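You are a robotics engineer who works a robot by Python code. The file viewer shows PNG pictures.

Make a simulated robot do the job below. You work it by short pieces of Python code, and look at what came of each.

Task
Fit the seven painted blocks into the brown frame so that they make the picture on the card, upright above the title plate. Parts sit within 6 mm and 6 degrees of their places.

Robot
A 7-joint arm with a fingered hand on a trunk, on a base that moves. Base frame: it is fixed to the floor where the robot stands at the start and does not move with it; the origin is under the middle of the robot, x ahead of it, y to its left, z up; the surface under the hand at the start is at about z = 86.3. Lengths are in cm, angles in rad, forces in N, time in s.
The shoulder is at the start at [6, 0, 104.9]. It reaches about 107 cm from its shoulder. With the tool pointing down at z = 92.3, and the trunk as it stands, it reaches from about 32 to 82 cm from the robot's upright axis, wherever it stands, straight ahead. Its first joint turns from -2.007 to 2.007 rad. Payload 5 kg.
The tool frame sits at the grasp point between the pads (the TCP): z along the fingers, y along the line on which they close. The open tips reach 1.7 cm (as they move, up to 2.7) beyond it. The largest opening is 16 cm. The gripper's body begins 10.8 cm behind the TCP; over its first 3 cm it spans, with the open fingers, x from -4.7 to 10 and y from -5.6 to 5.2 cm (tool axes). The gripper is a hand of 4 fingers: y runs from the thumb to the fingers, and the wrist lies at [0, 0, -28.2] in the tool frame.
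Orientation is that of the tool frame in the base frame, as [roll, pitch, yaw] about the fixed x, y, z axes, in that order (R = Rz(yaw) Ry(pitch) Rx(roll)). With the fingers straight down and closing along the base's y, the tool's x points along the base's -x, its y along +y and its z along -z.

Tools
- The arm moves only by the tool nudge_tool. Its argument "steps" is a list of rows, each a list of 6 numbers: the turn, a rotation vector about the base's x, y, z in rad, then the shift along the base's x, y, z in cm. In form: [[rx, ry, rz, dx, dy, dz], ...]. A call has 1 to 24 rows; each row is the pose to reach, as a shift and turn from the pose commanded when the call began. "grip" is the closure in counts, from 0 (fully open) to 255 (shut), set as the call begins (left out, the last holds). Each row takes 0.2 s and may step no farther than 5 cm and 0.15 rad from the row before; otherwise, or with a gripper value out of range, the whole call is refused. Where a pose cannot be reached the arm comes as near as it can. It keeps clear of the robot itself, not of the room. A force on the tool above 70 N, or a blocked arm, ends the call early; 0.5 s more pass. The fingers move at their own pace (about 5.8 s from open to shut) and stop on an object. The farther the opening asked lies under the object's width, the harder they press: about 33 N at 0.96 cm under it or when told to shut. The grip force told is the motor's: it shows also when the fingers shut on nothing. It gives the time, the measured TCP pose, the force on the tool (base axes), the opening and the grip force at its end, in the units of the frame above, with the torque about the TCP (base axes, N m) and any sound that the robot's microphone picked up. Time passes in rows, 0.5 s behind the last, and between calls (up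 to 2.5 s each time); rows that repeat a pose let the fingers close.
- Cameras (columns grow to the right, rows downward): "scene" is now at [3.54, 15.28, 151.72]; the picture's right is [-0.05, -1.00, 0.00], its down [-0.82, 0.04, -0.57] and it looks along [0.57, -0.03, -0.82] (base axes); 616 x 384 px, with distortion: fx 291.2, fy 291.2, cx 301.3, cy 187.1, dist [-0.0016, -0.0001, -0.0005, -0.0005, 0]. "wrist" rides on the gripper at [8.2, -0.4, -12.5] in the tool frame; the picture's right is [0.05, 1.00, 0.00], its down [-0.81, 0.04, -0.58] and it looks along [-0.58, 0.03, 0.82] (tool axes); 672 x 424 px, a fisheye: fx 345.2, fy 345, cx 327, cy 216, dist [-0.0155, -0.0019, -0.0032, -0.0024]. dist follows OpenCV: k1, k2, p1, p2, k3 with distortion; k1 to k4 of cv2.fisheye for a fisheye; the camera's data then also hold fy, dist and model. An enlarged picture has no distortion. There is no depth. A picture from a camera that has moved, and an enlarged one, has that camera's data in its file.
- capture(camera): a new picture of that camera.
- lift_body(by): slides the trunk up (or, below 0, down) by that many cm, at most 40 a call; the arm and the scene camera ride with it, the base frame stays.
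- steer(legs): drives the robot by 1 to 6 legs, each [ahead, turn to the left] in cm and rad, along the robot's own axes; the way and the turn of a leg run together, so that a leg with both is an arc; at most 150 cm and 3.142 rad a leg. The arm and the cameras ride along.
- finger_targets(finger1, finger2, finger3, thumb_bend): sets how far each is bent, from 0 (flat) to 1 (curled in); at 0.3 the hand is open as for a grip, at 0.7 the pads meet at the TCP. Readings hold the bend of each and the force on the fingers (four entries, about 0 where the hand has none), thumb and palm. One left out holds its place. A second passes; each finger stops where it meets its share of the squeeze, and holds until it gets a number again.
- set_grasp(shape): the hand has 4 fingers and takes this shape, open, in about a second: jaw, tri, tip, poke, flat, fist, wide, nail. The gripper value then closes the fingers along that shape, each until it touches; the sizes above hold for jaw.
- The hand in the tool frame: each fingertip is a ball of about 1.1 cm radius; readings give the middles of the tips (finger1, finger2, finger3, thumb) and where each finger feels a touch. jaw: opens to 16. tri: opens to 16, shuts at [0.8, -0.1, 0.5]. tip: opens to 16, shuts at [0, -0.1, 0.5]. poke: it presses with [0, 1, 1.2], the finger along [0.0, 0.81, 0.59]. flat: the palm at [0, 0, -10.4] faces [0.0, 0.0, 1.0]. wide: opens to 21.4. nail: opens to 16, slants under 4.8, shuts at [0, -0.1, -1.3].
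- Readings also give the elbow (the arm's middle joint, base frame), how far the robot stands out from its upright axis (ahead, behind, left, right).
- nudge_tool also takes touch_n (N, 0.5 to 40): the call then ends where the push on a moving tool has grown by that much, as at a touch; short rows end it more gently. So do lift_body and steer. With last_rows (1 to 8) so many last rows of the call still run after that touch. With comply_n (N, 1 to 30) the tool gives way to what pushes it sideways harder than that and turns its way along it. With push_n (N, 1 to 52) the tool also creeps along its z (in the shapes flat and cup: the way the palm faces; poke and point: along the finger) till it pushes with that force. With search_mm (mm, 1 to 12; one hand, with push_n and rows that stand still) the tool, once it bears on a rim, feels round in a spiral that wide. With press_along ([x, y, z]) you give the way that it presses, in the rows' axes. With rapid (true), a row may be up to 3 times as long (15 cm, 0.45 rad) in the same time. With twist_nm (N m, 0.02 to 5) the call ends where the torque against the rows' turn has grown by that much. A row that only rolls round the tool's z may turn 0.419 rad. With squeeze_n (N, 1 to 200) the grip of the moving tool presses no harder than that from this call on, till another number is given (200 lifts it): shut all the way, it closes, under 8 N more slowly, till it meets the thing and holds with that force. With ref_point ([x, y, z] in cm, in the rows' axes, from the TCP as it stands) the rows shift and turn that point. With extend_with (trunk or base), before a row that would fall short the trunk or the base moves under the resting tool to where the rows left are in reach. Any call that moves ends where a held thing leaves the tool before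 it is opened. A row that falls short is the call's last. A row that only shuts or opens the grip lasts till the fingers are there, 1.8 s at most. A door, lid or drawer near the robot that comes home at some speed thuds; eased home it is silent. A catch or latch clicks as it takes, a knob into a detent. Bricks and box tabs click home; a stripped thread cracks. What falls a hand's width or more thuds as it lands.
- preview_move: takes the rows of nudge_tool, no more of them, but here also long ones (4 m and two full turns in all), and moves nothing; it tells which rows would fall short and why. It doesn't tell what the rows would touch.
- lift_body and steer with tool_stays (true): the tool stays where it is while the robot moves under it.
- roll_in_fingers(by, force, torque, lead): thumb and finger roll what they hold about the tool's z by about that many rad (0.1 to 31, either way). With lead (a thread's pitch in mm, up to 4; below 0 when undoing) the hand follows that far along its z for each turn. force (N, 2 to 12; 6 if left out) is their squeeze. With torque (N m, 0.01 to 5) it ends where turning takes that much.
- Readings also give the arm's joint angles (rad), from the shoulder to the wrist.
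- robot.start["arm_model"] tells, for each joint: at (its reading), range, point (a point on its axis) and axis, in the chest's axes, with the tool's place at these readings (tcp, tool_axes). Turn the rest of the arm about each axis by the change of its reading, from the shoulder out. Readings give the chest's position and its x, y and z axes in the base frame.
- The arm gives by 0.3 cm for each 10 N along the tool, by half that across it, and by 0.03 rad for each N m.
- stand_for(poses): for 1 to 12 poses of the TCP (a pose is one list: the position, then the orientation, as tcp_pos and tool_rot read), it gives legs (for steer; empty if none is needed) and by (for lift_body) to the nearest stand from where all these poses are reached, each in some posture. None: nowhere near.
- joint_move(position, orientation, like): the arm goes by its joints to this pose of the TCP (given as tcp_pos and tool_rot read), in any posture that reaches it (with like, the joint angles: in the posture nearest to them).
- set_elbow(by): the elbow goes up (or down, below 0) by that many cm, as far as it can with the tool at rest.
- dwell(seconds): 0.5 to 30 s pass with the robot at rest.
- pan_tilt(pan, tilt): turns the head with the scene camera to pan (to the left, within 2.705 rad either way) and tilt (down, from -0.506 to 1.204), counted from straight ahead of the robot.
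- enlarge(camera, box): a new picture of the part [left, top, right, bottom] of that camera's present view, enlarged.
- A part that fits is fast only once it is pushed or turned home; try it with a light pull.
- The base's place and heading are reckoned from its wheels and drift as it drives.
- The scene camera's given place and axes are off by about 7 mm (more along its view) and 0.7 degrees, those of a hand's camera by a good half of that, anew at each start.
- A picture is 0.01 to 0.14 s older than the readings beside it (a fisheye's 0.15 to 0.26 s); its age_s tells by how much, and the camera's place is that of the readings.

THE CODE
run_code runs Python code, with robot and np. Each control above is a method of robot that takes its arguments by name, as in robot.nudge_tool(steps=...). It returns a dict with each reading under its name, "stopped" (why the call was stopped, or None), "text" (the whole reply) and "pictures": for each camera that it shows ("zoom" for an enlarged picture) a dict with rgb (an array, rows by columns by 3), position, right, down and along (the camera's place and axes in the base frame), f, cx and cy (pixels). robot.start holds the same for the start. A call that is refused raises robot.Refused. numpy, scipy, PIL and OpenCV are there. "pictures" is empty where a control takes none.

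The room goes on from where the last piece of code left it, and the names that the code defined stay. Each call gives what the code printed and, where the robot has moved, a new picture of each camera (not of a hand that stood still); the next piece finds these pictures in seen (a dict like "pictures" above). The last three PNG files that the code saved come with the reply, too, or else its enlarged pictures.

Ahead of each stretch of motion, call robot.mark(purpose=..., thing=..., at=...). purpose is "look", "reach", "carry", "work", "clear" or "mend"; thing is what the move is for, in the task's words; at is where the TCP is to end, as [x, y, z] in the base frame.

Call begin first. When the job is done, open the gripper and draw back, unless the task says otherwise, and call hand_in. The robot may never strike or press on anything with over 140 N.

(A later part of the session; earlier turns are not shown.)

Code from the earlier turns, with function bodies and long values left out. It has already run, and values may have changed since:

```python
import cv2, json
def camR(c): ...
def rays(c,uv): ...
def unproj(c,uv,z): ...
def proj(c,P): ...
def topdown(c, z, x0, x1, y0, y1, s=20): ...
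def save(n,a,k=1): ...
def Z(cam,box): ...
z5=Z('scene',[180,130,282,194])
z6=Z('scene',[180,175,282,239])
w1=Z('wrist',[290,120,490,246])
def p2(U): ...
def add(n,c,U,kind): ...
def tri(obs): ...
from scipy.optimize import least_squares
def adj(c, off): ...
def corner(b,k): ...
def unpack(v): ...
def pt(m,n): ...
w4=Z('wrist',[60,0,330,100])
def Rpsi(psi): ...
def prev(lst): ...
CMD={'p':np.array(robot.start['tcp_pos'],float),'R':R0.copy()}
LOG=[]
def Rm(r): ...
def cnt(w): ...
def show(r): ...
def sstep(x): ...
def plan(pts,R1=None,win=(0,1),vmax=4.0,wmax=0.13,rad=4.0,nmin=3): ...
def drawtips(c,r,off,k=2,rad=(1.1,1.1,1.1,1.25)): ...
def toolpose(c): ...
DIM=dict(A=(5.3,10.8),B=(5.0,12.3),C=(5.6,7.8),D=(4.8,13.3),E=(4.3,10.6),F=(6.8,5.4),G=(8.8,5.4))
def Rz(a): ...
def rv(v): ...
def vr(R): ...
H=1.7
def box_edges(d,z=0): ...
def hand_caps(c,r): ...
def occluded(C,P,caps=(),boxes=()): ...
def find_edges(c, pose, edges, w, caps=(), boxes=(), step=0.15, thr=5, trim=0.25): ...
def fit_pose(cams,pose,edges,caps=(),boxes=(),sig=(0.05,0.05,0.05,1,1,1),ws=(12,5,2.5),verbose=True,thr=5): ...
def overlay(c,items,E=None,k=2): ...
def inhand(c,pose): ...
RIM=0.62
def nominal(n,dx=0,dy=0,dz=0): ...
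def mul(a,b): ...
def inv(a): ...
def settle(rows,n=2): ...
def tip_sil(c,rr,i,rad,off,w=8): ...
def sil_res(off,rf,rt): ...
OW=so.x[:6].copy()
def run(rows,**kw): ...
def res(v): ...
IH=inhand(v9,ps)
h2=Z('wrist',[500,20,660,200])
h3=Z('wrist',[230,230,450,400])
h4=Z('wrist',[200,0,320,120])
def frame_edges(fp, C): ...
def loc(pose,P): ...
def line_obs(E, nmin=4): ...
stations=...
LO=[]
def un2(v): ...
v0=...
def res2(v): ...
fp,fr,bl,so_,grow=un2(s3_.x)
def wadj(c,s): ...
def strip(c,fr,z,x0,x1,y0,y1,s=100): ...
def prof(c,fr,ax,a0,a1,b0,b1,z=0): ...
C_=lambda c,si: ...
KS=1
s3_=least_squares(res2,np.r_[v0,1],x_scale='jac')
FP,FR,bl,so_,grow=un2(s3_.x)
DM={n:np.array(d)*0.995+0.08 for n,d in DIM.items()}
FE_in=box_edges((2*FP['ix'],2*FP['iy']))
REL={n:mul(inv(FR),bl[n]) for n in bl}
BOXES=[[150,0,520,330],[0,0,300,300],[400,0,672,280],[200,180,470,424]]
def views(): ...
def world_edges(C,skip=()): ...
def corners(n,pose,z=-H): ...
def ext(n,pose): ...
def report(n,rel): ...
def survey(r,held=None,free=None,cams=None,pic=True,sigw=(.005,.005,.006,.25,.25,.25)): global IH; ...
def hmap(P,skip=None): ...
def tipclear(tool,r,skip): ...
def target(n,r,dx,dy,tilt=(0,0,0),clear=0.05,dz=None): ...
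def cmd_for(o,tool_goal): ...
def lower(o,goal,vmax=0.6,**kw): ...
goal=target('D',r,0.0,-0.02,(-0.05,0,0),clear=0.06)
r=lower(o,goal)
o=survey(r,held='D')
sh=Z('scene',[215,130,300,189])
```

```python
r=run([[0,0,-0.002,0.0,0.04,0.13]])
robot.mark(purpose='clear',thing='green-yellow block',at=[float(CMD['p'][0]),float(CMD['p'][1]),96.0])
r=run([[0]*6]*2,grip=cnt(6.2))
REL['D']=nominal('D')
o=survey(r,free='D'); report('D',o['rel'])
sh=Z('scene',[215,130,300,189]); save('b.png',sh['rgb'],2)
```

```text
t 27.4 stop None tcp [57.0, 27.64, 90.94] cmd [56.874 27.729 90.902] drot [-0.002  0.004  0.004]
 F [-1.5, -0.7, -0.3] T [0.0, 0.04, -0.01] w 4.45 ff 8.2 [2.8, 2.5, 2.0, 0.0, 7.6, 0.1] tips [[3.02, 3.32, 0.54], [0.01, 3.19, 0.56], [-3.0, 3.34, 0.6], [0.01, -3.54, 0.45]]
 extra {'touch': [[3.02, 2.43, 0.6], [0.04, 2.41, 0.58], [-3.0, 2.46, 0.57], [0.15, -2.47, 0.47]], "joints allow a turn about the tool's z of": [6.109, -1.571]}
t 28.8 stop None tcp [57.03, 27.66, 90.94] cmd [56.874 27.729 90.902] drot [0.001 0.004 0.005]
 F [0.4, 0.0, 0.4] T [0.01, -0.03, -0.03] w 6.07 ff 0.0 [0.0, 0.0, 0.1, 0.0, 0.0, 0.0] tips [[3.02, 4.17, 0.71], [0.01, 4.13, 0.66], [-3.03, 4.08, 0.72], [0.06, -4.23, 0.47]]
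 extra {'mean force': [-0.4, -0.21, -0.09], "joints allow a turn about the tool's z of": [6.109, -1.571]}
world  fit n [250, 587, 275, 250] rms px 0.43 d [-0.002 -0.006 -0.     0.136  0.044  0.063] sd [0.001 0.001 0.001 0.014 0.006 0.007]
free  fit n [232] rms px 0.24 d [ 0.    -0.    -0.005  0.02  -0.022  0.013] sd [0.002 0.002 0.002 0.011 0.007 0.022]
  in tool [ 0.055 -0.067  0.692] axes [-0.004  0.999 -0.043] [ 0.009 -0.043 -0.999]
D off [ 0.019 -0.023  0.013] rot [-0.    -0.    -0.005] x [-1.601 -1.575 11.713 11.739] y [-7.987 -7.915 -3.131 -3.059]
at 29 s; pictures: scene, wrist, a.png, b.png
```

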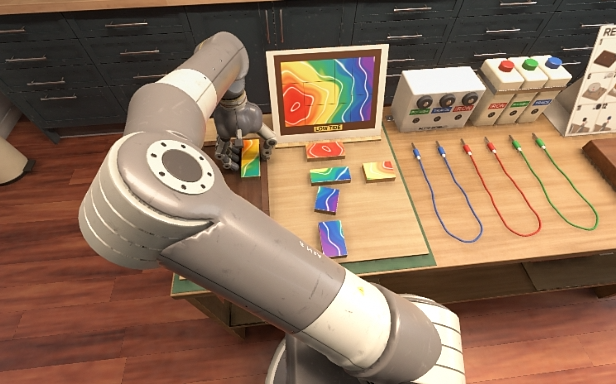

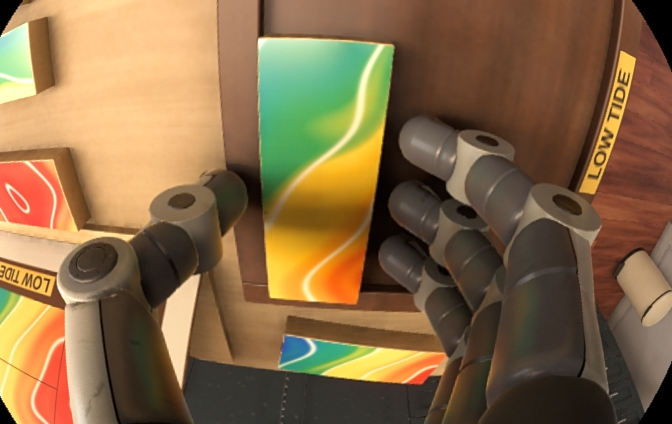

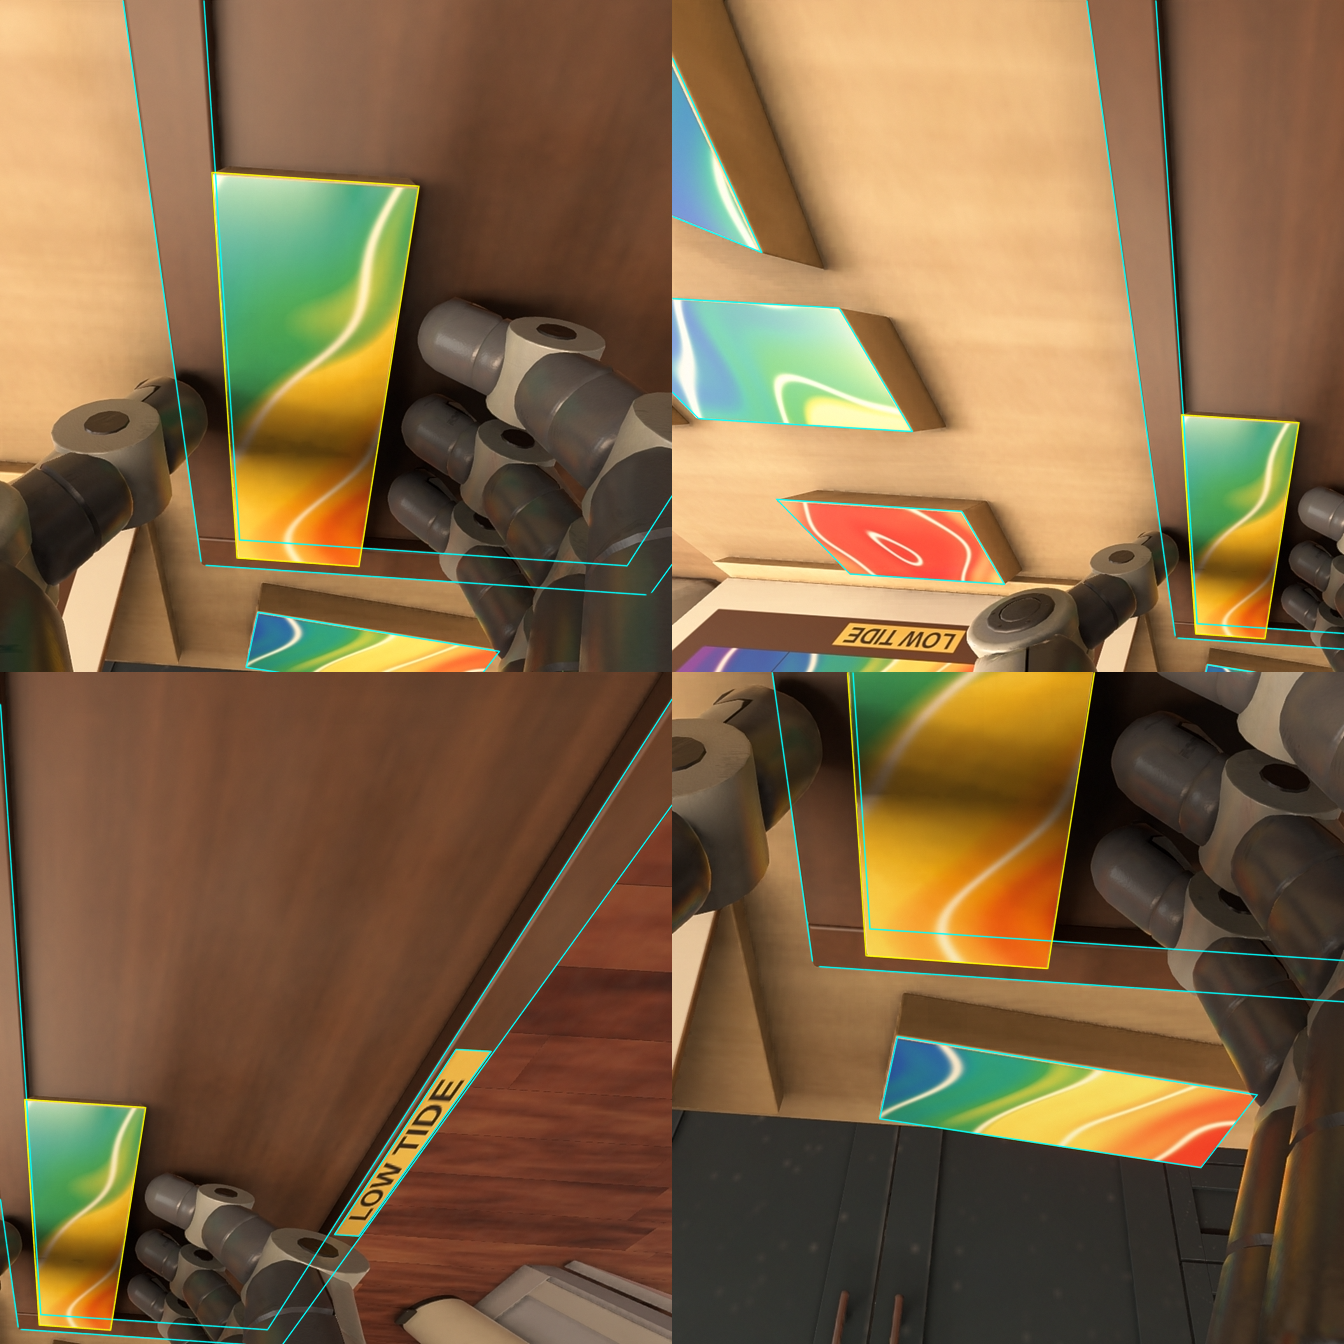

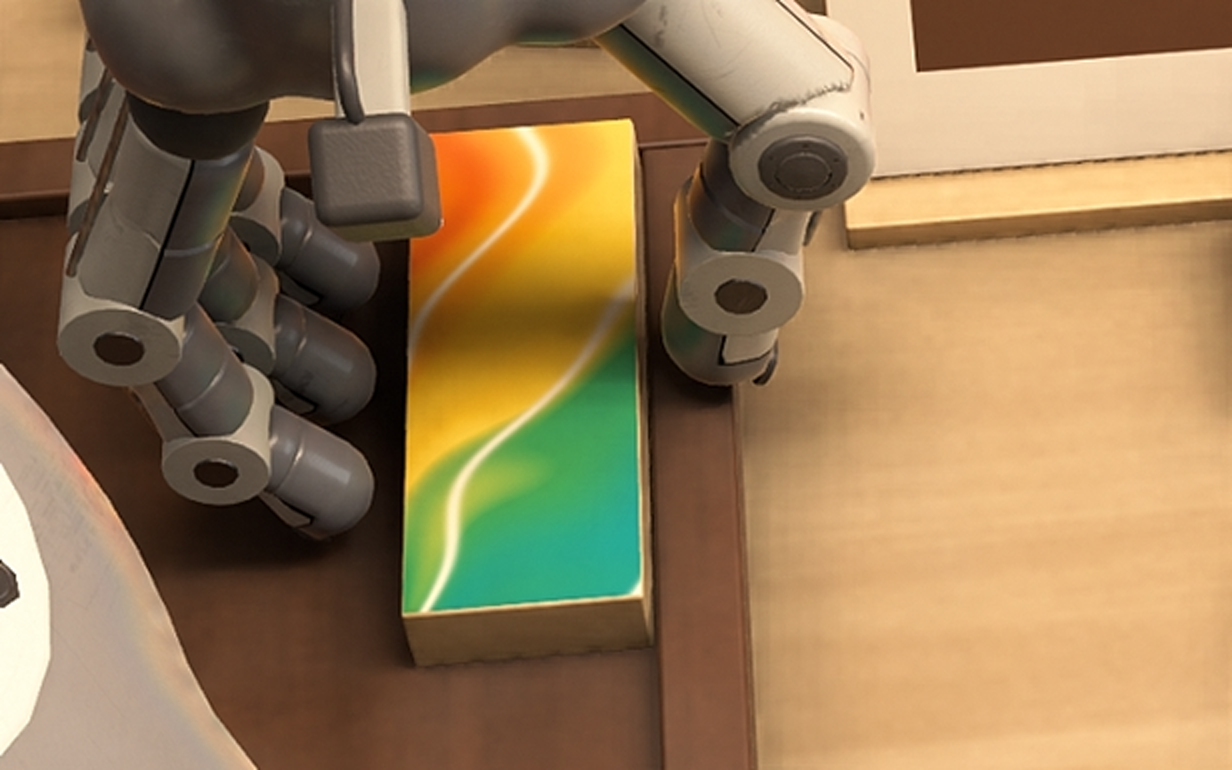

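```python
def flat(rel): return np.r_[rel[0][:2],H-RIM],Rz(np.arctan2(rel[1][1,0],rel[1][0,0]))
REL['D']=flat(o['rel'])
def yaw(R): return np.arctan2(R[1,0],R[0,0])
def fl(v): return [round(float(x),2) for x in v]
def approach(n,psi0,name,grip,zh=92.5,via=None,dry=False,tilt=0,**kw):
    b=mul(FR,REL[n]); p=CMD['p']; tg=np.r_[b[0][:2],zh]; Rg=Rpsi(psi0+yaw(b[1]))@rv([tilt,0,0])
    rows=plan([[p[0],p[1],96.5]]+(via or [])+[[tg[0],tg[1],96.5],tg],Rg,win=(0.06,0.92),rad=5,**kw); print(len(rows),'rows')
    tx=robot.preview_move(steps=rows[:24].tolist())['text']; print(tx)
    if dry or not tx.startswith('every'): return rows
    robot.mark(purpose='reach',thing=name,at=fl([tg[0],tg[1],89.1]))
    return run(settle(rows,2)[:24],grip=grip)
b=mul(FR,REL['C'])[0]; t_=mul(FR,nominal('C'))[0]; p=CMD['p']
print(robot.preview_move(steps=[[0,0,0,0,0,5],[.05,0,0]+list(b+[0,0,5]-p),[.05,0,0]+list(b-p),[.05,0,0]+list(b+[0,0,5]-p),list(vr(Rpsi(np.pi/2+.05)@CMD['R'].T))+list(t_+[0,0,4]-p),list(vr(Rpsi(np.pi/2+.09)@CMD['R'].T))+list(t_-p)])['text'])
r=approach('C',0,'yellow-red block',cnt(15))
r=robot.set_grasp(shape='tip'); print(r['text'])
o=survey(r,free='C')
```

```text
every row is in reach
fingertips at the last pose, as now bent (base frame): [[50.0, 29.5, 89.4], [49.7, 32.5, 89.4], [49.4, 35.5, 89.5], [58.0, 33.3, 89.7]]
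15 rows
every row is in reach
fingertips at the last pose, as now bent (base frame): [[47.9, -3.5, 91.8], [50.9, -3.4, 91.8], [53.9, -3.2, 91.9], [51.3, -11.8, 92.0]]
t 32.6 stop None tcp [51.04, -7.44, 92.46] cmd [51.139 -7.528 92.5  ] drot [ 0.004 -0.002  0.002]
 F [-0.8, -0.1, 1.1] T [-0.01, -0.02, -0.01] w 14.93 ff 0.0 [0.0, 0.0, 0.0, 0.1, 0.0, 0.0] tips [[2.98, 8.52, 0.59], [-0.06, 8.52, 0.62], [-2.95, 8.56, 0.68], [0.02, -8.7, 0.4]]
 extra {'mean force': [-0.02, -0.04, 0.08], "joints allow a turn about the tool's z of": [6.283, -0.698]}
clock: 33.5
tcp_pos: [51.03, -7.44, 92.46]
tool_rot: [3.138, 0.002, -3.092]
ft_force: [-0.1, 0.2, 0.3]
wrist_torque: [0.01, -0.02, -0.02]
gripper_width: 15.96
finger_force: 0.0
shape: tip
bend: [0.03, 0.3, 0.02, 0.26]
finger forces: [0.2, 0.0, 0.0, 0.0, 0.0, 0.1]
fingertips: [[3.0, 12.1, -1.14], [-0.04, 9.17, 0.61], [-3.02, 12.33, -1.29], [0.02, -9.36, 0.44]]
joint angles: [-0.934, 0.52, -1.342, 2.056, 0.274, 1.216, -2.665]
elbow: [21.09, 13.77, 137.9]
trunk travel left (down, up): [-65.8, 33.2]
robot x, y, heading: [-0.1, 0.09, -0.005]
stands out: [57.6, 30.2, 34.5, 34.5]
chest position: [1.36, -0.06, 105.06]
chest axes: [[0.9999, 0.0, -0.0122], [0.0, 1.0, -0.0001], [0.0122, 0.0001, 0.9999]]
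head pan, tilt: [-0.051, 0.956]
world  fit n [145, 41, 413, 119] rms px 0.48 d [-0.008 -0.002 -0.004  0.416 -0.072 -0.015] sd [0.001 0.001 0.001 0.029 0.011 0.025]
free  fit n [166] rms px 0.39 d [ 0.     0.    -0.     0.044  0.001 -0.083] sd [0.002 0.002 0.005 0.022 0.014 0.038]
  in tool [-0.209 -0.173  3.488] axes [-1.    -0.004 -0.001] [ 0.001  0.012 -1.   ]
at 34 s; pictures: scene, wrist, a.png
```

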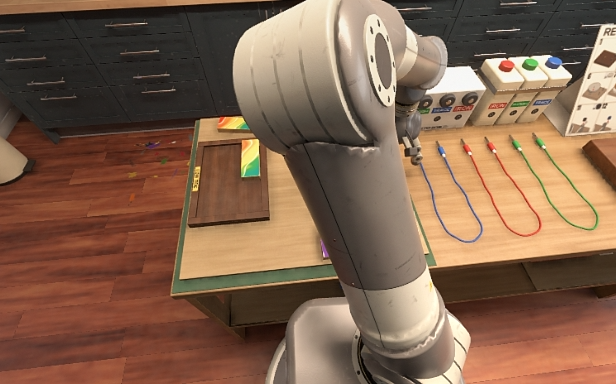

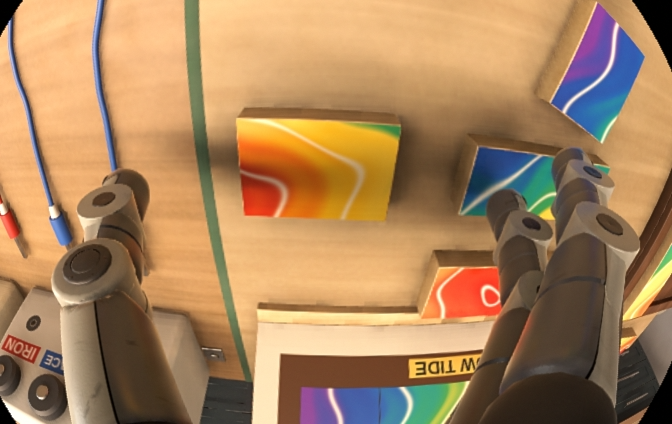

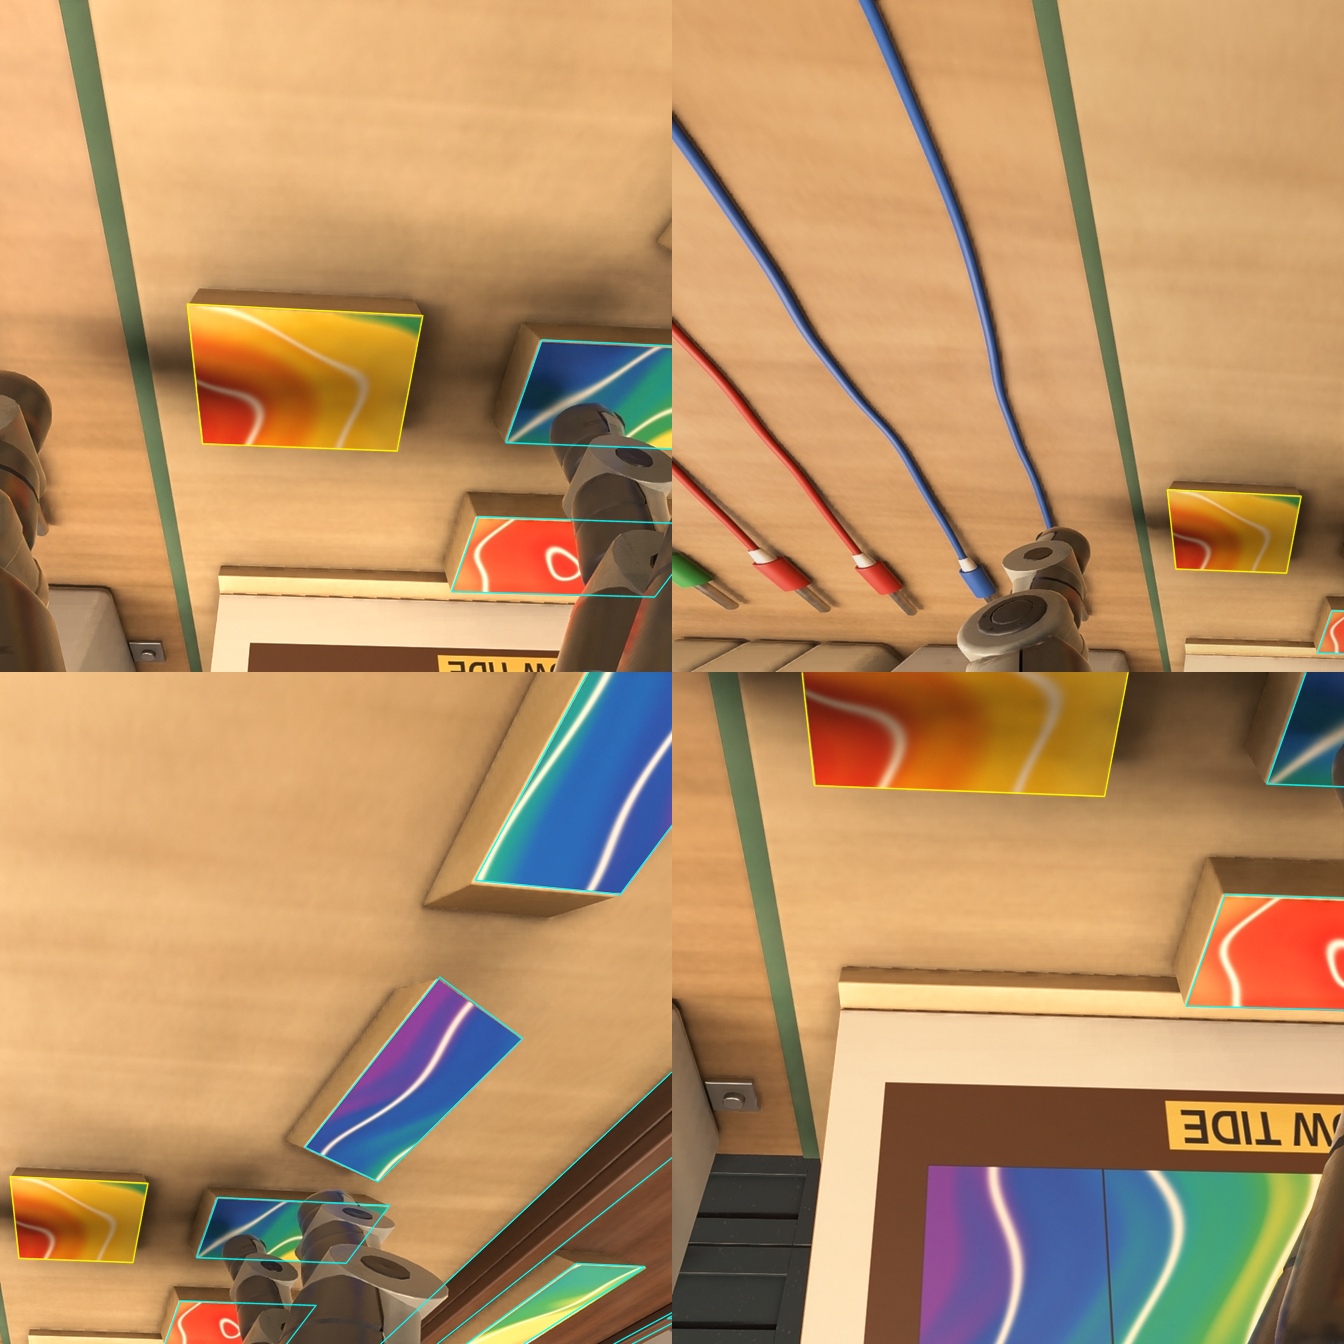

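```python
def descend(o,psi0,w,top=0.22,tilt=0.015,yoff=-0.05,xoff=0.0,n=None,delay=0):
    # wanted: the block's top middle at (xoff,yoff,top) in the tool
    pf=o['pf']; Rg=pf[1]@Rpsi(psi0)@rv([-tilt,0,0]); pg=pf[0]-Rg@[xoff,yoff,top]
    p,R=cmd_for(o,(pg,Rg)); d=p-CMD['p']; wv=vr(R@CMD['R'].T); print('move',d,wv)
    n=n or max(2,int(np.ceil(1.5*np.linalg.norm(d)/0.9))); t=np.arange(1,n+1)/n; a=sstep(t/0.6); b=sstep((t-delay)/(1-delay))
    return run(settle(np.c_[a[:,None]*wv,a*d[0],a*d[1],b*d[2]],1),grip=cnt(w))
def peek(r,n,pose):
    c=Z('wrist',BOXES[0]); ps,E=fit_pose([adj(c,OW)],pose,box_edges(DM[n]),hand_caps(c,r),sig=(.01,.01,.05,.5,.5,.5)); ih=inhand(c,ps)
    print('  in tool',ih[0],'x axis',ih[1][:,0],'normal',ih[1][:,2]); save('a.png',overlay(adj(c,OW),[(ps,box_edges(DM[n])+box_edges(DM[n],-H),(255,255,0))],k=1))
    return dict(tp=toolpose(c),pf=ps,ih=ih,cam=c)
o['pf']=(o['pf'][0],rv([-0.004,0,0])@Rz(yaw(o['pf'][1])))
r=descend(o,0,9.4,n=14,delay=0.45)
g=peek(r,'C',o['pf'])
```

```text
move [ 0.218 -0.101 -3.268] [ 0.007  0.001 -0.004]
t 38.3 stop None tcp [51.32, -7.59, 89.17] cmd [51.357 -7.629 89.232] drot [0.005 0.001 0.   ]
 F [-0.1, -0.9, -0.1] T [0.01, -0.02, 0.02] w 9.45 ff 0.0 [0.1, 0.0, 0.0, 0.1, 0.0, 0.0] tips [[3.03, 12.28, -1.32], [0.0, 5.73, 0.62], [-3.0, 12.46, -1.53], [0.05, -6.17, 0.37]]
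 extra {"joints allow a turn about the tool's z of": [6.283, -0.698]}
  fit n [162] rms px 0.36 d [ 0.001 -0.006  0.002  0.086  0.001  0.026] sd [0.008 0.005 0.005 0.02  0.014 0.029]
  in tool [-0.009  0.015  0.173] x axis [-1.     0.002 -0.006] normal [ 0.006  0.015 -1.   ]
at 38 s; pictures: scene, wrist, a.png
```

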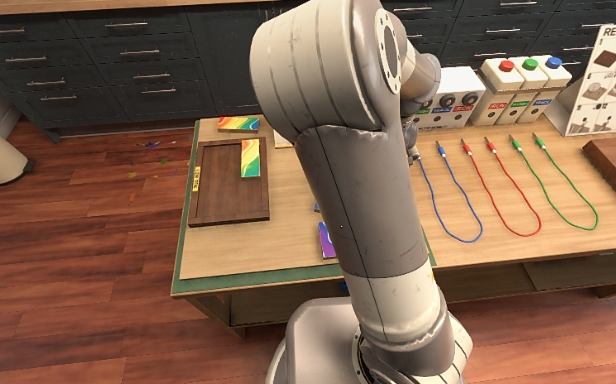

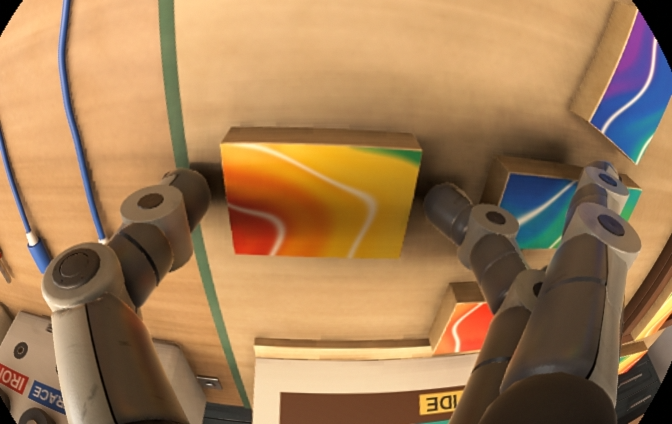

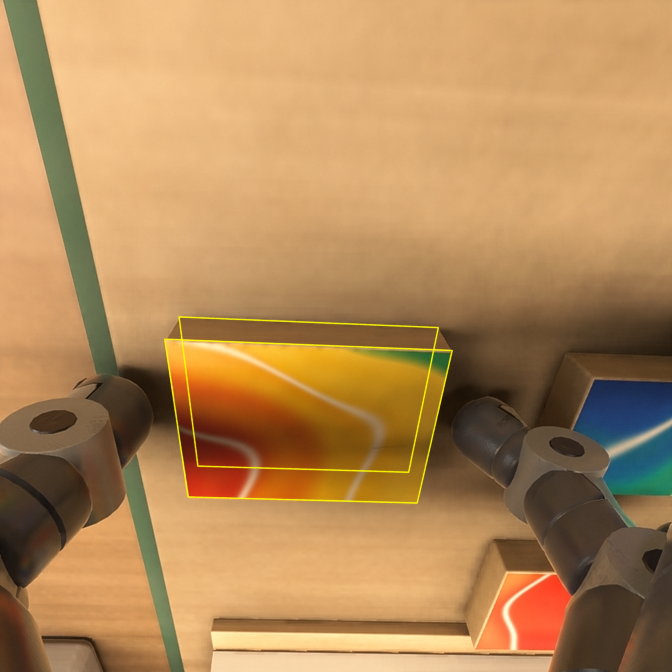

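```python
def grab(n,g,name,sq=8,zs=(0.3,0.9,1.7,2.5,3.0)):
    global IH
    r=run([[0]*6],grip=255,squeeze_n=sq)
    g=peek(r,n,g['pf']); IH=g['ih']
    if r['finger_force']<0.5*sq or abs(r['gripper_width']-max(DM[n])+0.35)>0.7: print('CHECK GRIP'); return r,g,False
    robot.mark(purpose='carry',thing=name,at=fl(mul(mul(FR,nominal(n,dz=0.3)),inv(IH))[0]))
    r=run([[0,0,0,0,0,z] for z in zs])
    if r['stopped']: return r,g,False
    ih0=IH; g=peek(r,n,mul(toolpose(r['pictures']['wrist']) if 'wrist' in r['pictures'] else toolpose(Z('wrist',BOXES[0])),IH)); IH=g['ih']
    return r,g,np.linalg.norm(IH[0]-ih0[0])<0.2
r,g,ok=grab('C',g,'yellow-red block'); print(ok)
```

```text
t 40.0 stop None tcp [51.32, -7.59, 89.15] cmd [51.357 -7.629 89.232] drot [0.005 0.001 0.   ]
 F [0.5, -0.4, 0.1] T [-0.03, 0.06, 0.02] w 7.39 ff 8.1 [0.3, 7.1, 0.0, 0.0, 7.3, 0.1] tips [[2.96, 10.86, -0.15], [-0.04, 4.47, 0.56], [-2.96, 11.32, -0.49], [-0.06, -5.2, 0.42]]
 extra {'mean force': [0.21, -0.14, 0.01], 'touch': [None, [0.04, 3.69, 0.66], None, [0.0, -4.17, 0.42]], "joints allow a turn about the tool's z of": [6.283, -0.698]}
  fit n [136] rms px 0.34 d [ 0.001 -0.002  0.    -0.038 -0.258  0.058] sd [0.008 0.006 0.006 0.023 0.016 0.035]
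  in tool [ 0.036 -0.246  0.1  ] x axis [-1.     0.002 -0.008] normal [ 0.008  0.014 -1.   ]
t 41.4 stop None tcp [51.45, -7.57, 92.11] cmd [51.357 -7.629 92.232] drot [0.005 0.001 0.   ]
 F [-0.3, 0.6, -0.9] T [0.01, -0.04, -0.01] w 7.34 ff 7.9 [0.1, 8.2, 0.0, 0.0, 8.1, 0.0] tips [[3.02, 9.55, 0.4], [-0.04, 4.47, 0.56], [-3.03, 9.48, 0.37], [-0.06, -5.2, 0.42]]
 extra {'touch': [None, [0.03, 3.74, 0.52], None, [-0.04, -4.24, 0.46]], "joints allow a turn about the tool's z of": [6.283, -0.698]}
  fit n [132] rms px 0.30 d [ 0.001 -0.002  0.005  0.     0.04  -0.032] sd [0.008 0.006 0.005 0.023 0.016 0.034]
  in tool [ 0.035 -0.207  0.132] x axis [-1.     0.006 -0.01 ] normal [ 0.01   0.013 -1.   ]
True
at 41 s; pictures: scene, wrist, a.png
```

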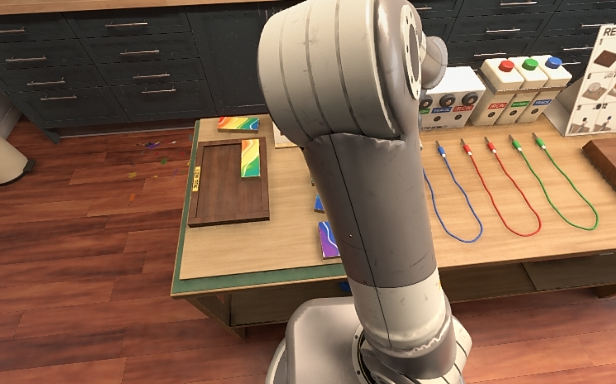

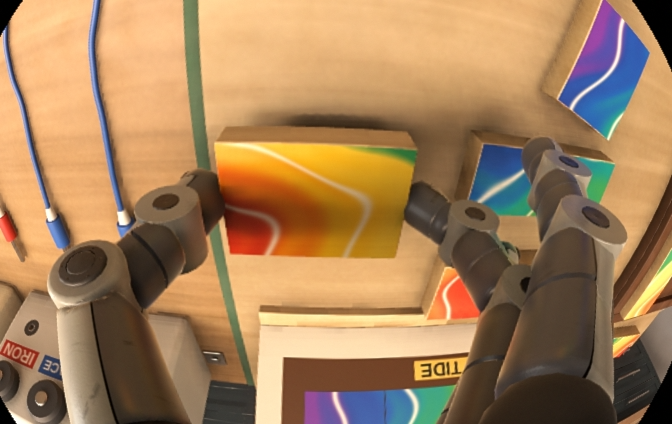

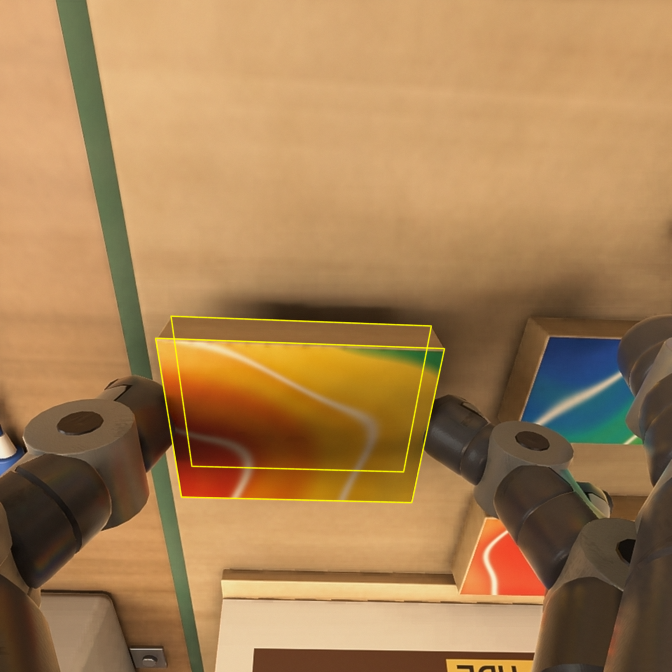

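```python
print([ (l[0]['clock'],l[0]['bend']) for l in LOG[-3:]])
del REL['C']
def carry(n,dx=0,dy=0,dz=2.4,tilt=(0,0,0),zc=94.3,via=None,win=(0.02,0.92),vmax=3.5,turn=None):
    p0,R0_=nominal(n,dx,dy,dz); T=mul(mul(FR,(p0,rv(tilt)@R0_)),inv(IH)); T=(T[0]+[0.1,0,0.05],T[1])
    p=CMD['p']; d=T[0]-p
    rows=settle(plan([np.r_[(p+0.08*d)[:2],zc-.3]]+(via or [])+[np.r_[(p+0.92*d)[:2],zc],T[0]],T[1],win=win,rad=5,vmax=vmax)); print(len(rows),'rows')
    tx=robot.preview_move(steps=rows[:24].tolist())['text']; print(tx)
    assert tx.startswith('every') and len(rows)<=24
    return run(rows)
r=carry('C',dy=0.05)
o=survey(r,held='C'); print(r['bend'])
```

```text
[(38.3, [0.02, 0.47, 0.02, 0.46]), (40.0, [0.15, 0.53, 0.12, 0.5]), (41.4, [0.26, 0.53, 0.26, 0.51])]
20 rows
every row is in reach
fingertips at the last pose, as now bent (base frame): [[44.2, 29.6, 92.4], [49.2, 32.8, 92.1], [44.0, 35.6, 92.4], [58.9, 33.2, 92.2]]
t 45.5 stop None tcp [53.6, 32.96, 92.79] cmd [53.673 32.937 92.701] drot [-0.003  0.001  0.   ]
 F [0.7, 0.1, -1.4] T [-0.01, 0.0, 0.0] w 7.33 ff 8.3 [0.0, 8.1, 0.0, 0.0, 8.1, 0.0] tips [[3.09, 9.49, 0.36], [-0.04, 4.47, 0.56], [-2.94, 9.34, 0.55], [-0.06, -5.2, 0.42]]
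 extra {'mean force': [0.21, 0.38, -0.34], 'touch': [None, [0.02, 3.7, 0.56], None, [0.04, -4.2, 0.35]], "joints allow a turn about the tool's z of": [6.283, -0.175]}
held  fit n [130] rms px 0.32 d [-0.015 -0.006 -0.005 -0.004  0.055 -0.001] sd [0.006 0.01  0.006 0.017 0.023 0.035]
  in hand [-0.021 -0.205  0.132] normal [-0.005  0.018 -1.   ]
world  fit n [519, 842, 524, 209] rms px 0.45 d [ 0.004 -0.003  0.    -0.043  0.008  0.065] sd [0.001 0.001 0.001 0.009 0.004 0.009]
C off [0.054 0.177 2.478] rot [-0.019  0.001 -0.005] x [-1.58  -1.552  6.261  6.289] y [-2.768 -2.729  2.883  2.922]
[0.27, 0.53, 0.27, 0.51]
at 46 s; pictures: scene, wrist, a.png
```

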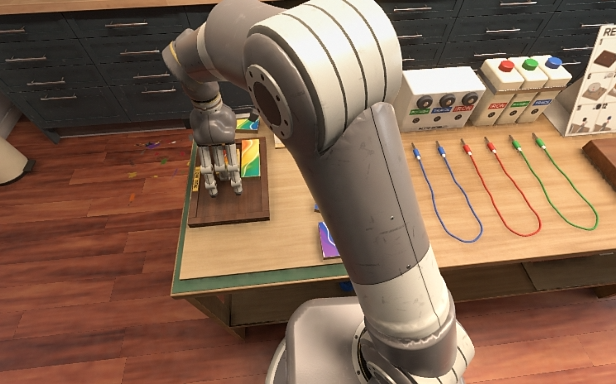

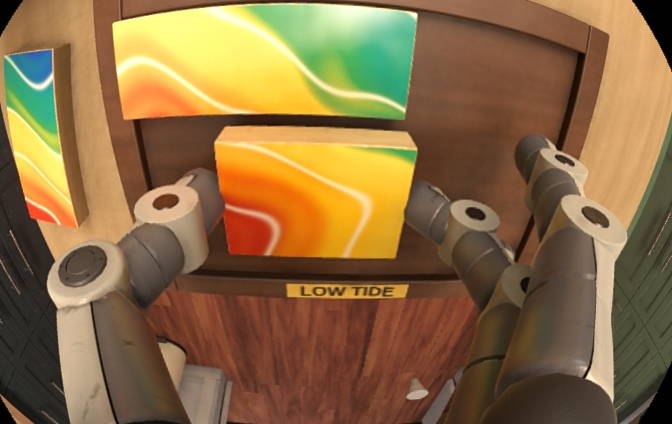

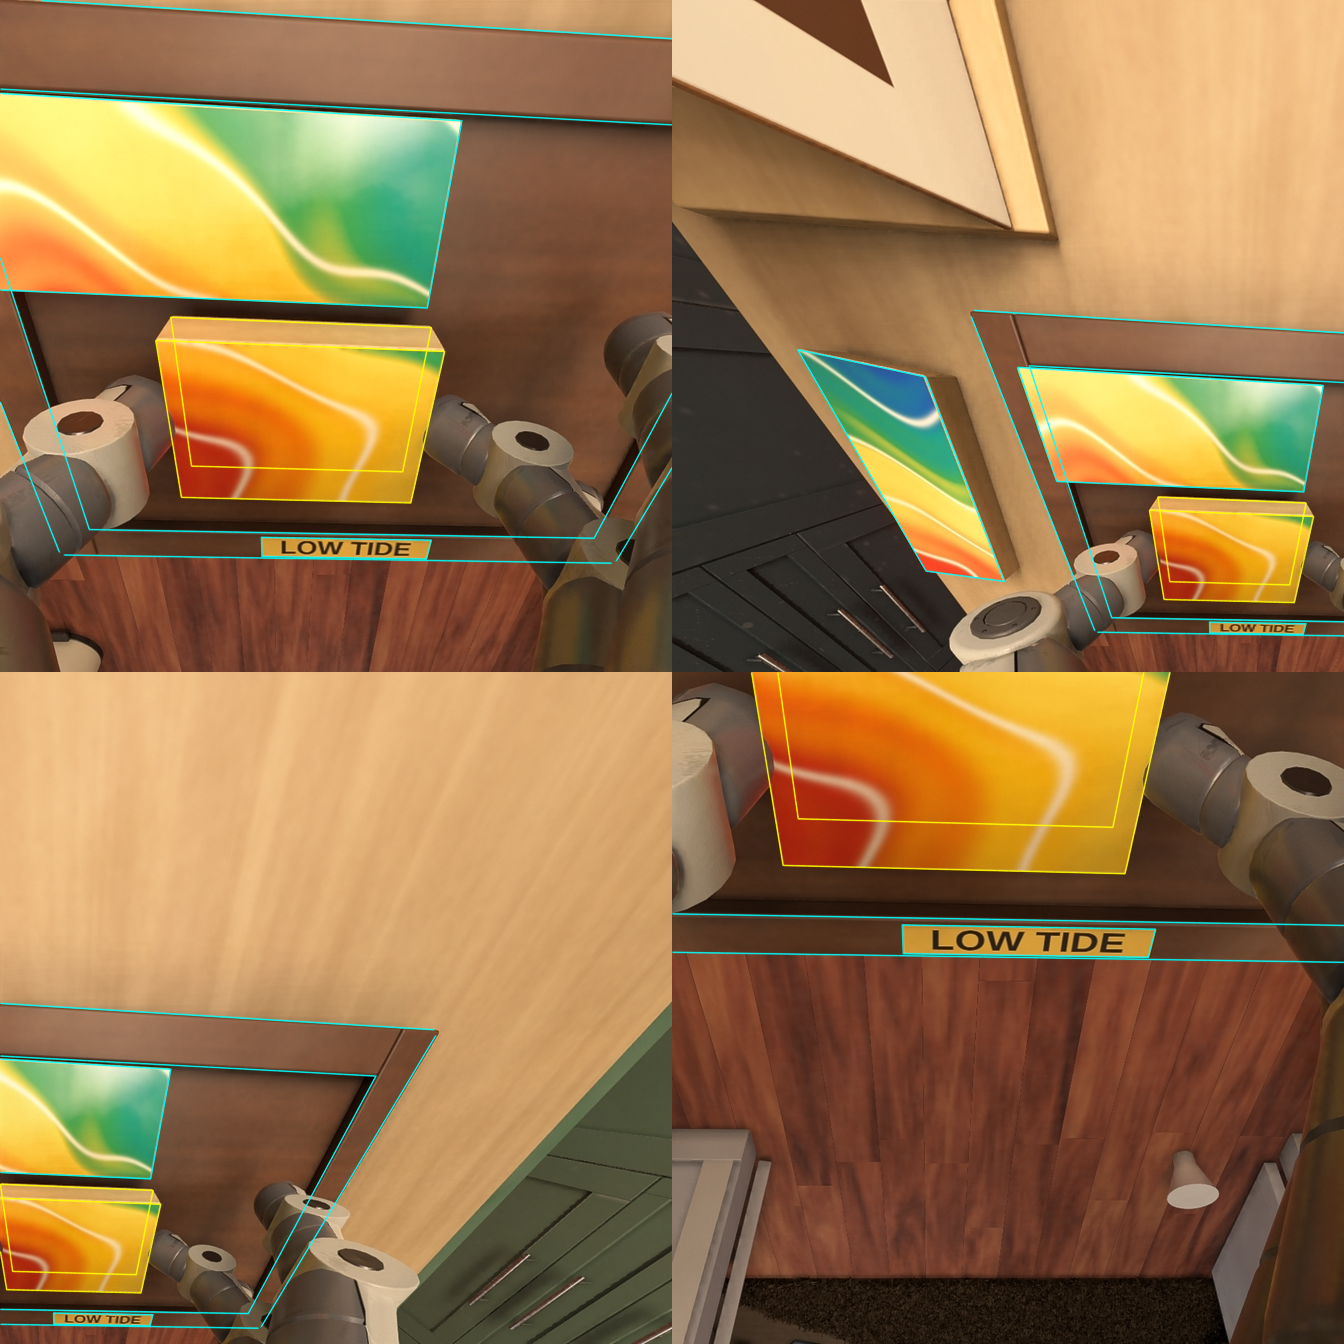

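```python
goal=target('C',r,0.02,-0.02,(-0.005,0,-0.003),clear=0.08)
r=lower(o,goal)
o=survey(r,held='C'); print(tipclear(mul(inv(o['fr']),o['tp']),r,'C'))
```

```text
clearances [0.622 0.331 0.429 0.116 0.08 ] dz 0.09415932359682548
move [-0.018 -0.215 -2.385] [ 0.014 -0.     0.002]
t 47.0 stop None tcp [53.6, 32.76, 90.38] cmd [53.655 32.722 90.316] drot [-0.007  0.005 -0.004]
 F [0.2, -0.1, -2.0] T [-0.02, 0.01, 0.0] w 7.33 ff 8.3 [0.1, 8.0, 0.0, 0.1, 8.1, 0.0] tips [[3.09, 9.49, 0.36], [-0.04, 4.47, 0.56], [-2.94, 9.34, 0.55], [-0.06, -5.2, 0.42]]
 extra {'touch': [None, [0.01, 3.71, 0.62], None, [-0.02, -4.17, 0.39]], "joints allow a turn about the tool's z of": [6.283, -0.175]}
held  fit n [139] rms px 0.45 d [ 0.052 -0.003 -0.004  0.013 -0.253  0.118] sd [0.007 0.013 0.008 0.021 0.026 0.043]
  in hand [ 0.232 -0.206  0.015] normal [ 0.047  0.023 -0.999]
world  fit n [371, 769, 271, 222] rms px 0.49 d [ 0.002 -0.004 -0.001  0.119 -0.01  -0.089] sd [0.001 0.001 0.    0.008 0.004 0.01 ]
C off [ 0.056 -0.189  0.368] rot [ 0.042 -0.003 -0.008] x [-1.588 -1.541  6.253  6.3  ] y [-3.145 -3.079  2.501  2.568]
[0.812 0.496 0.592 0.259]
at 47 s; pictures: scene, wrist, a.png
```

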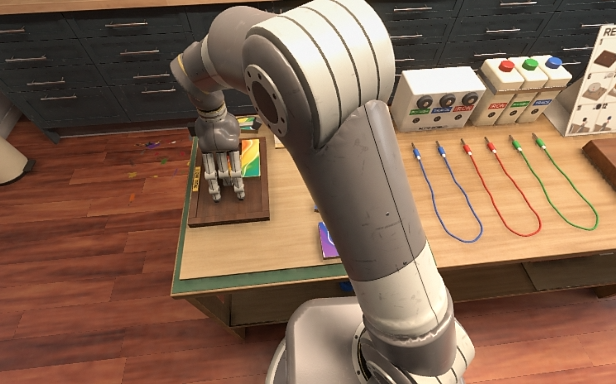

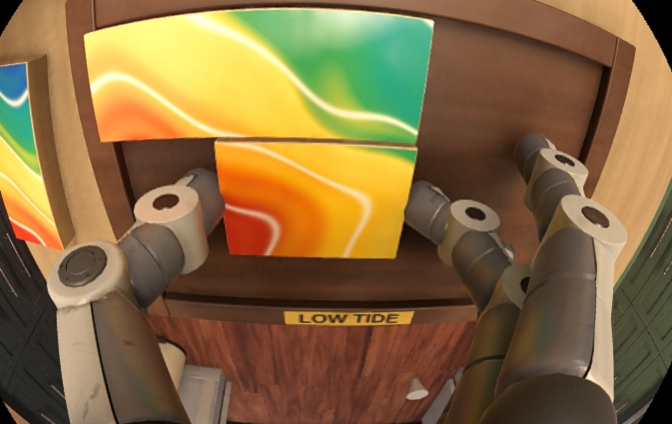

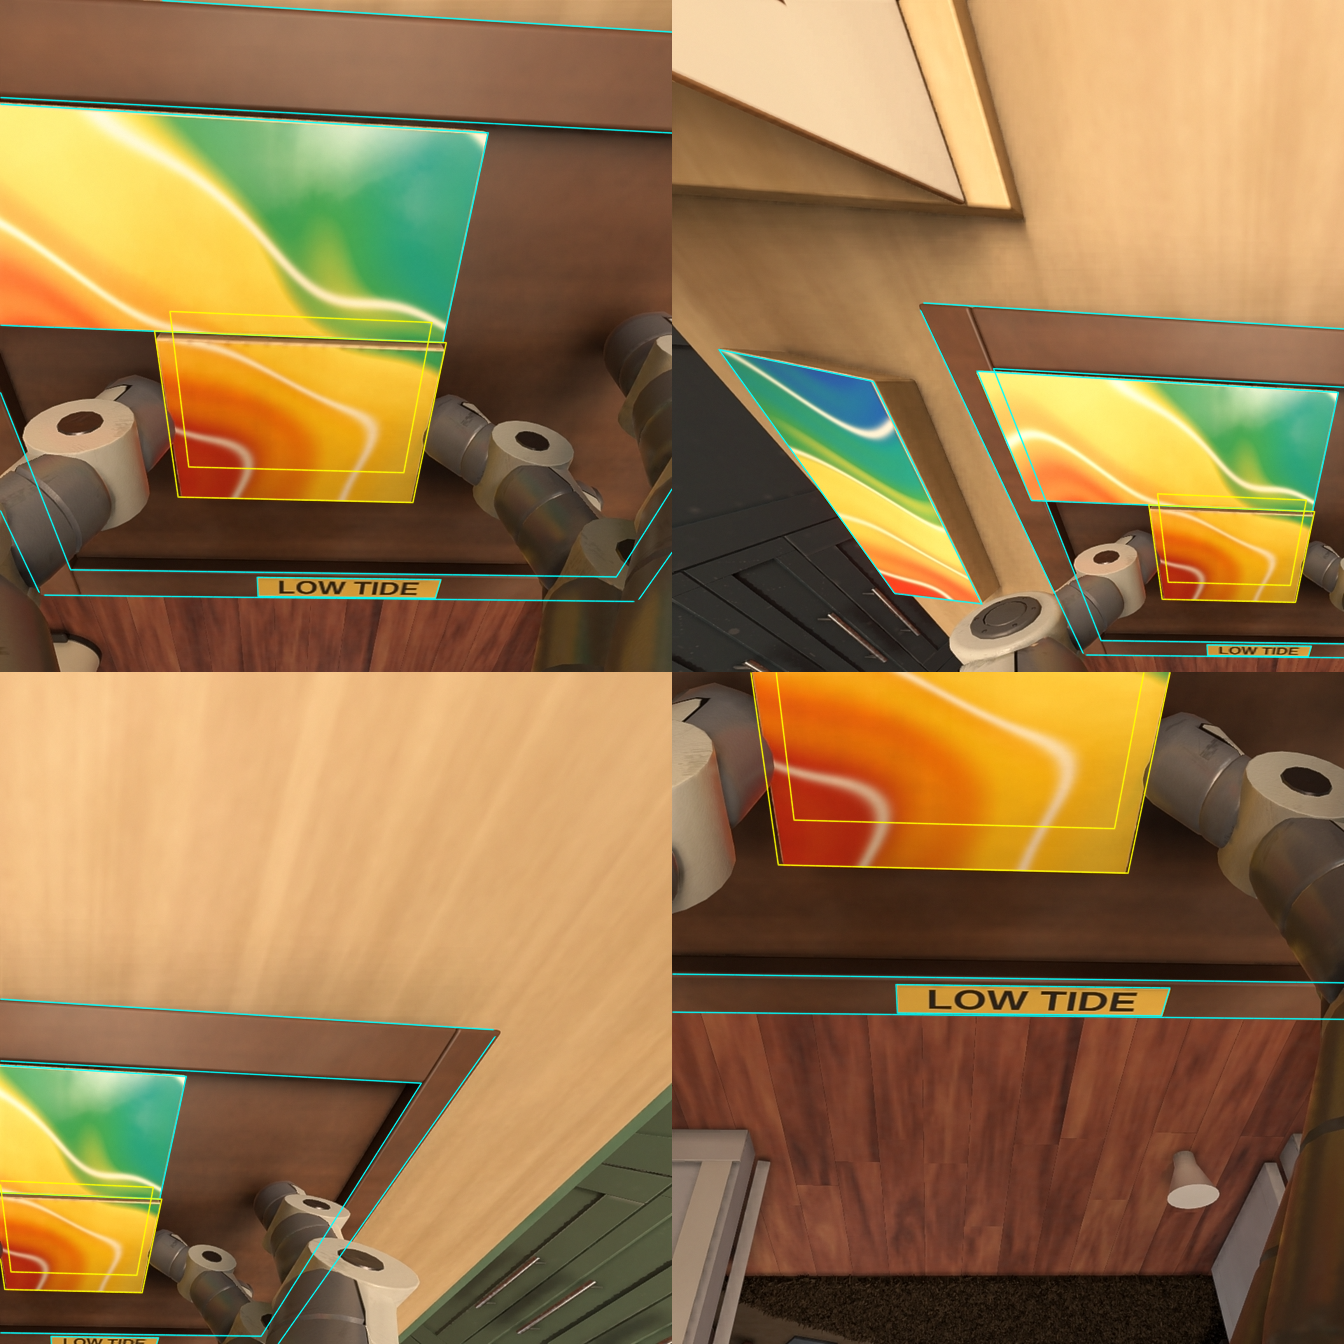

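```python
import inspect
def survey(r,held=None,free=None,cams=None,pic=True,sigw=(.005,.005,.006,.25,.25,.25),hw=(12,5,2.5),fw=(12,5,2.5),fr0=None,ww=(8,4,2.5,2)):
    global IH
    cams=cams or views(); cs=[adj(c,OW) for c in cams]; caps=hand_caps(cams[0],r); tp=toolpose(cams[0]); out=dict(tp=tp,cams=cams)
    hb=[]
    if held:
        print('held',end=''); ph,Eh=fit_pose(cs[:1],mul(tp,IH),box_edges(DM[held]),caps,ws=hw,sig=(.02,.02,.05,.5,.5,.5) if hw[0]>4 else (.004,.004,.01,.05,.05,.05)); IH=mul(inv(tp),ph); hb=[(ph,DM[held],H)]
        print('  in hand',IH[0],'normal',IH[1][:,2])
    skip=[held,free]; we=world_edges(loc(FR,cs[0]['position']),skip)
    ob=lambda fr,sk:[(mul(fr,(p-[0,0,.15],R)),DM[n]-0.3,H) for n,(p,R) in REL.items() if n not in sk]
    print('world',end=''); fr,E=fit_pose(cs,fr0 or FR,we,caps,hb+ob(FR,[held]),sig=sigw,ws=ww)
    out['fr']=fr; items=[(fr,we+FE_in,(0,255,255))]
    if held: out['rel']=mul(inv(fr),ph); report(held,out['rel']); items.append((ph,box_edges(DM[held])+box_edges(DM[held],-H),(255,255,0)))
    if free:
        print('free',end=''); pf,Ef=fit_pose(cs[:1],mul(fr,REL[free]),box_edges(DM[free]),caps,ob(fr,skip),sig=(.002,.002,.05,.5,.5,.1),ws=fw)
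        out['pf']=pf; out['rel']=mul(inv(fr),pf); ih=mul(inv(tp),pf); out['ih']=ih; print('  in tool',ih[0],'axes',ih[1][:,0],ih[1][:,2]); items.append((pf,box_edges(DM[free]),(255,255,0)))
    if pic:
        ims=[overlay(c,items,None,k=1) for c in cs]; save('a.png',np.vstack([np.hstack(ims[:2]),np.hstack(ims[2:4])]))
    return out
IH=(np.array([0.0,-0.205,0.132]),g['ih'][1])
o=survey(r,held='C',cams=o['cams'],hw=(3,2.5,2)); print(tipclear(mul(inv(o['fr']),o['tp']),r,'C'))
```

```text
held  fit n [143] rms px 0.27 d [ 0.001 -0.    -0.002  0.006 -0.045  0.013] sd [0.003 0.004 0.004 0.013 0.017 0.025]
  in hand [ 0.045 -0.209  0.119] normal [ 0.012  0.014 -1.   ]
world  fit n [425, 802, 283, 222] rms px 0.48 d [ 0.003 -0.004 -0.001  0.119 -0.013 -0.097] sd [0.001 0.001 0.001 0.01  0.004 0.009]
C off [ 0.041 -0.058  0.269] rot [ 0.007  0.007 -0.002] x [-1.586 -1.573  6.255  6.268] y [-2.993 -2.975  2.659  2.677]
[0.826 0.505 0.601 0.264]
at 47 s; pictures: a.png
```

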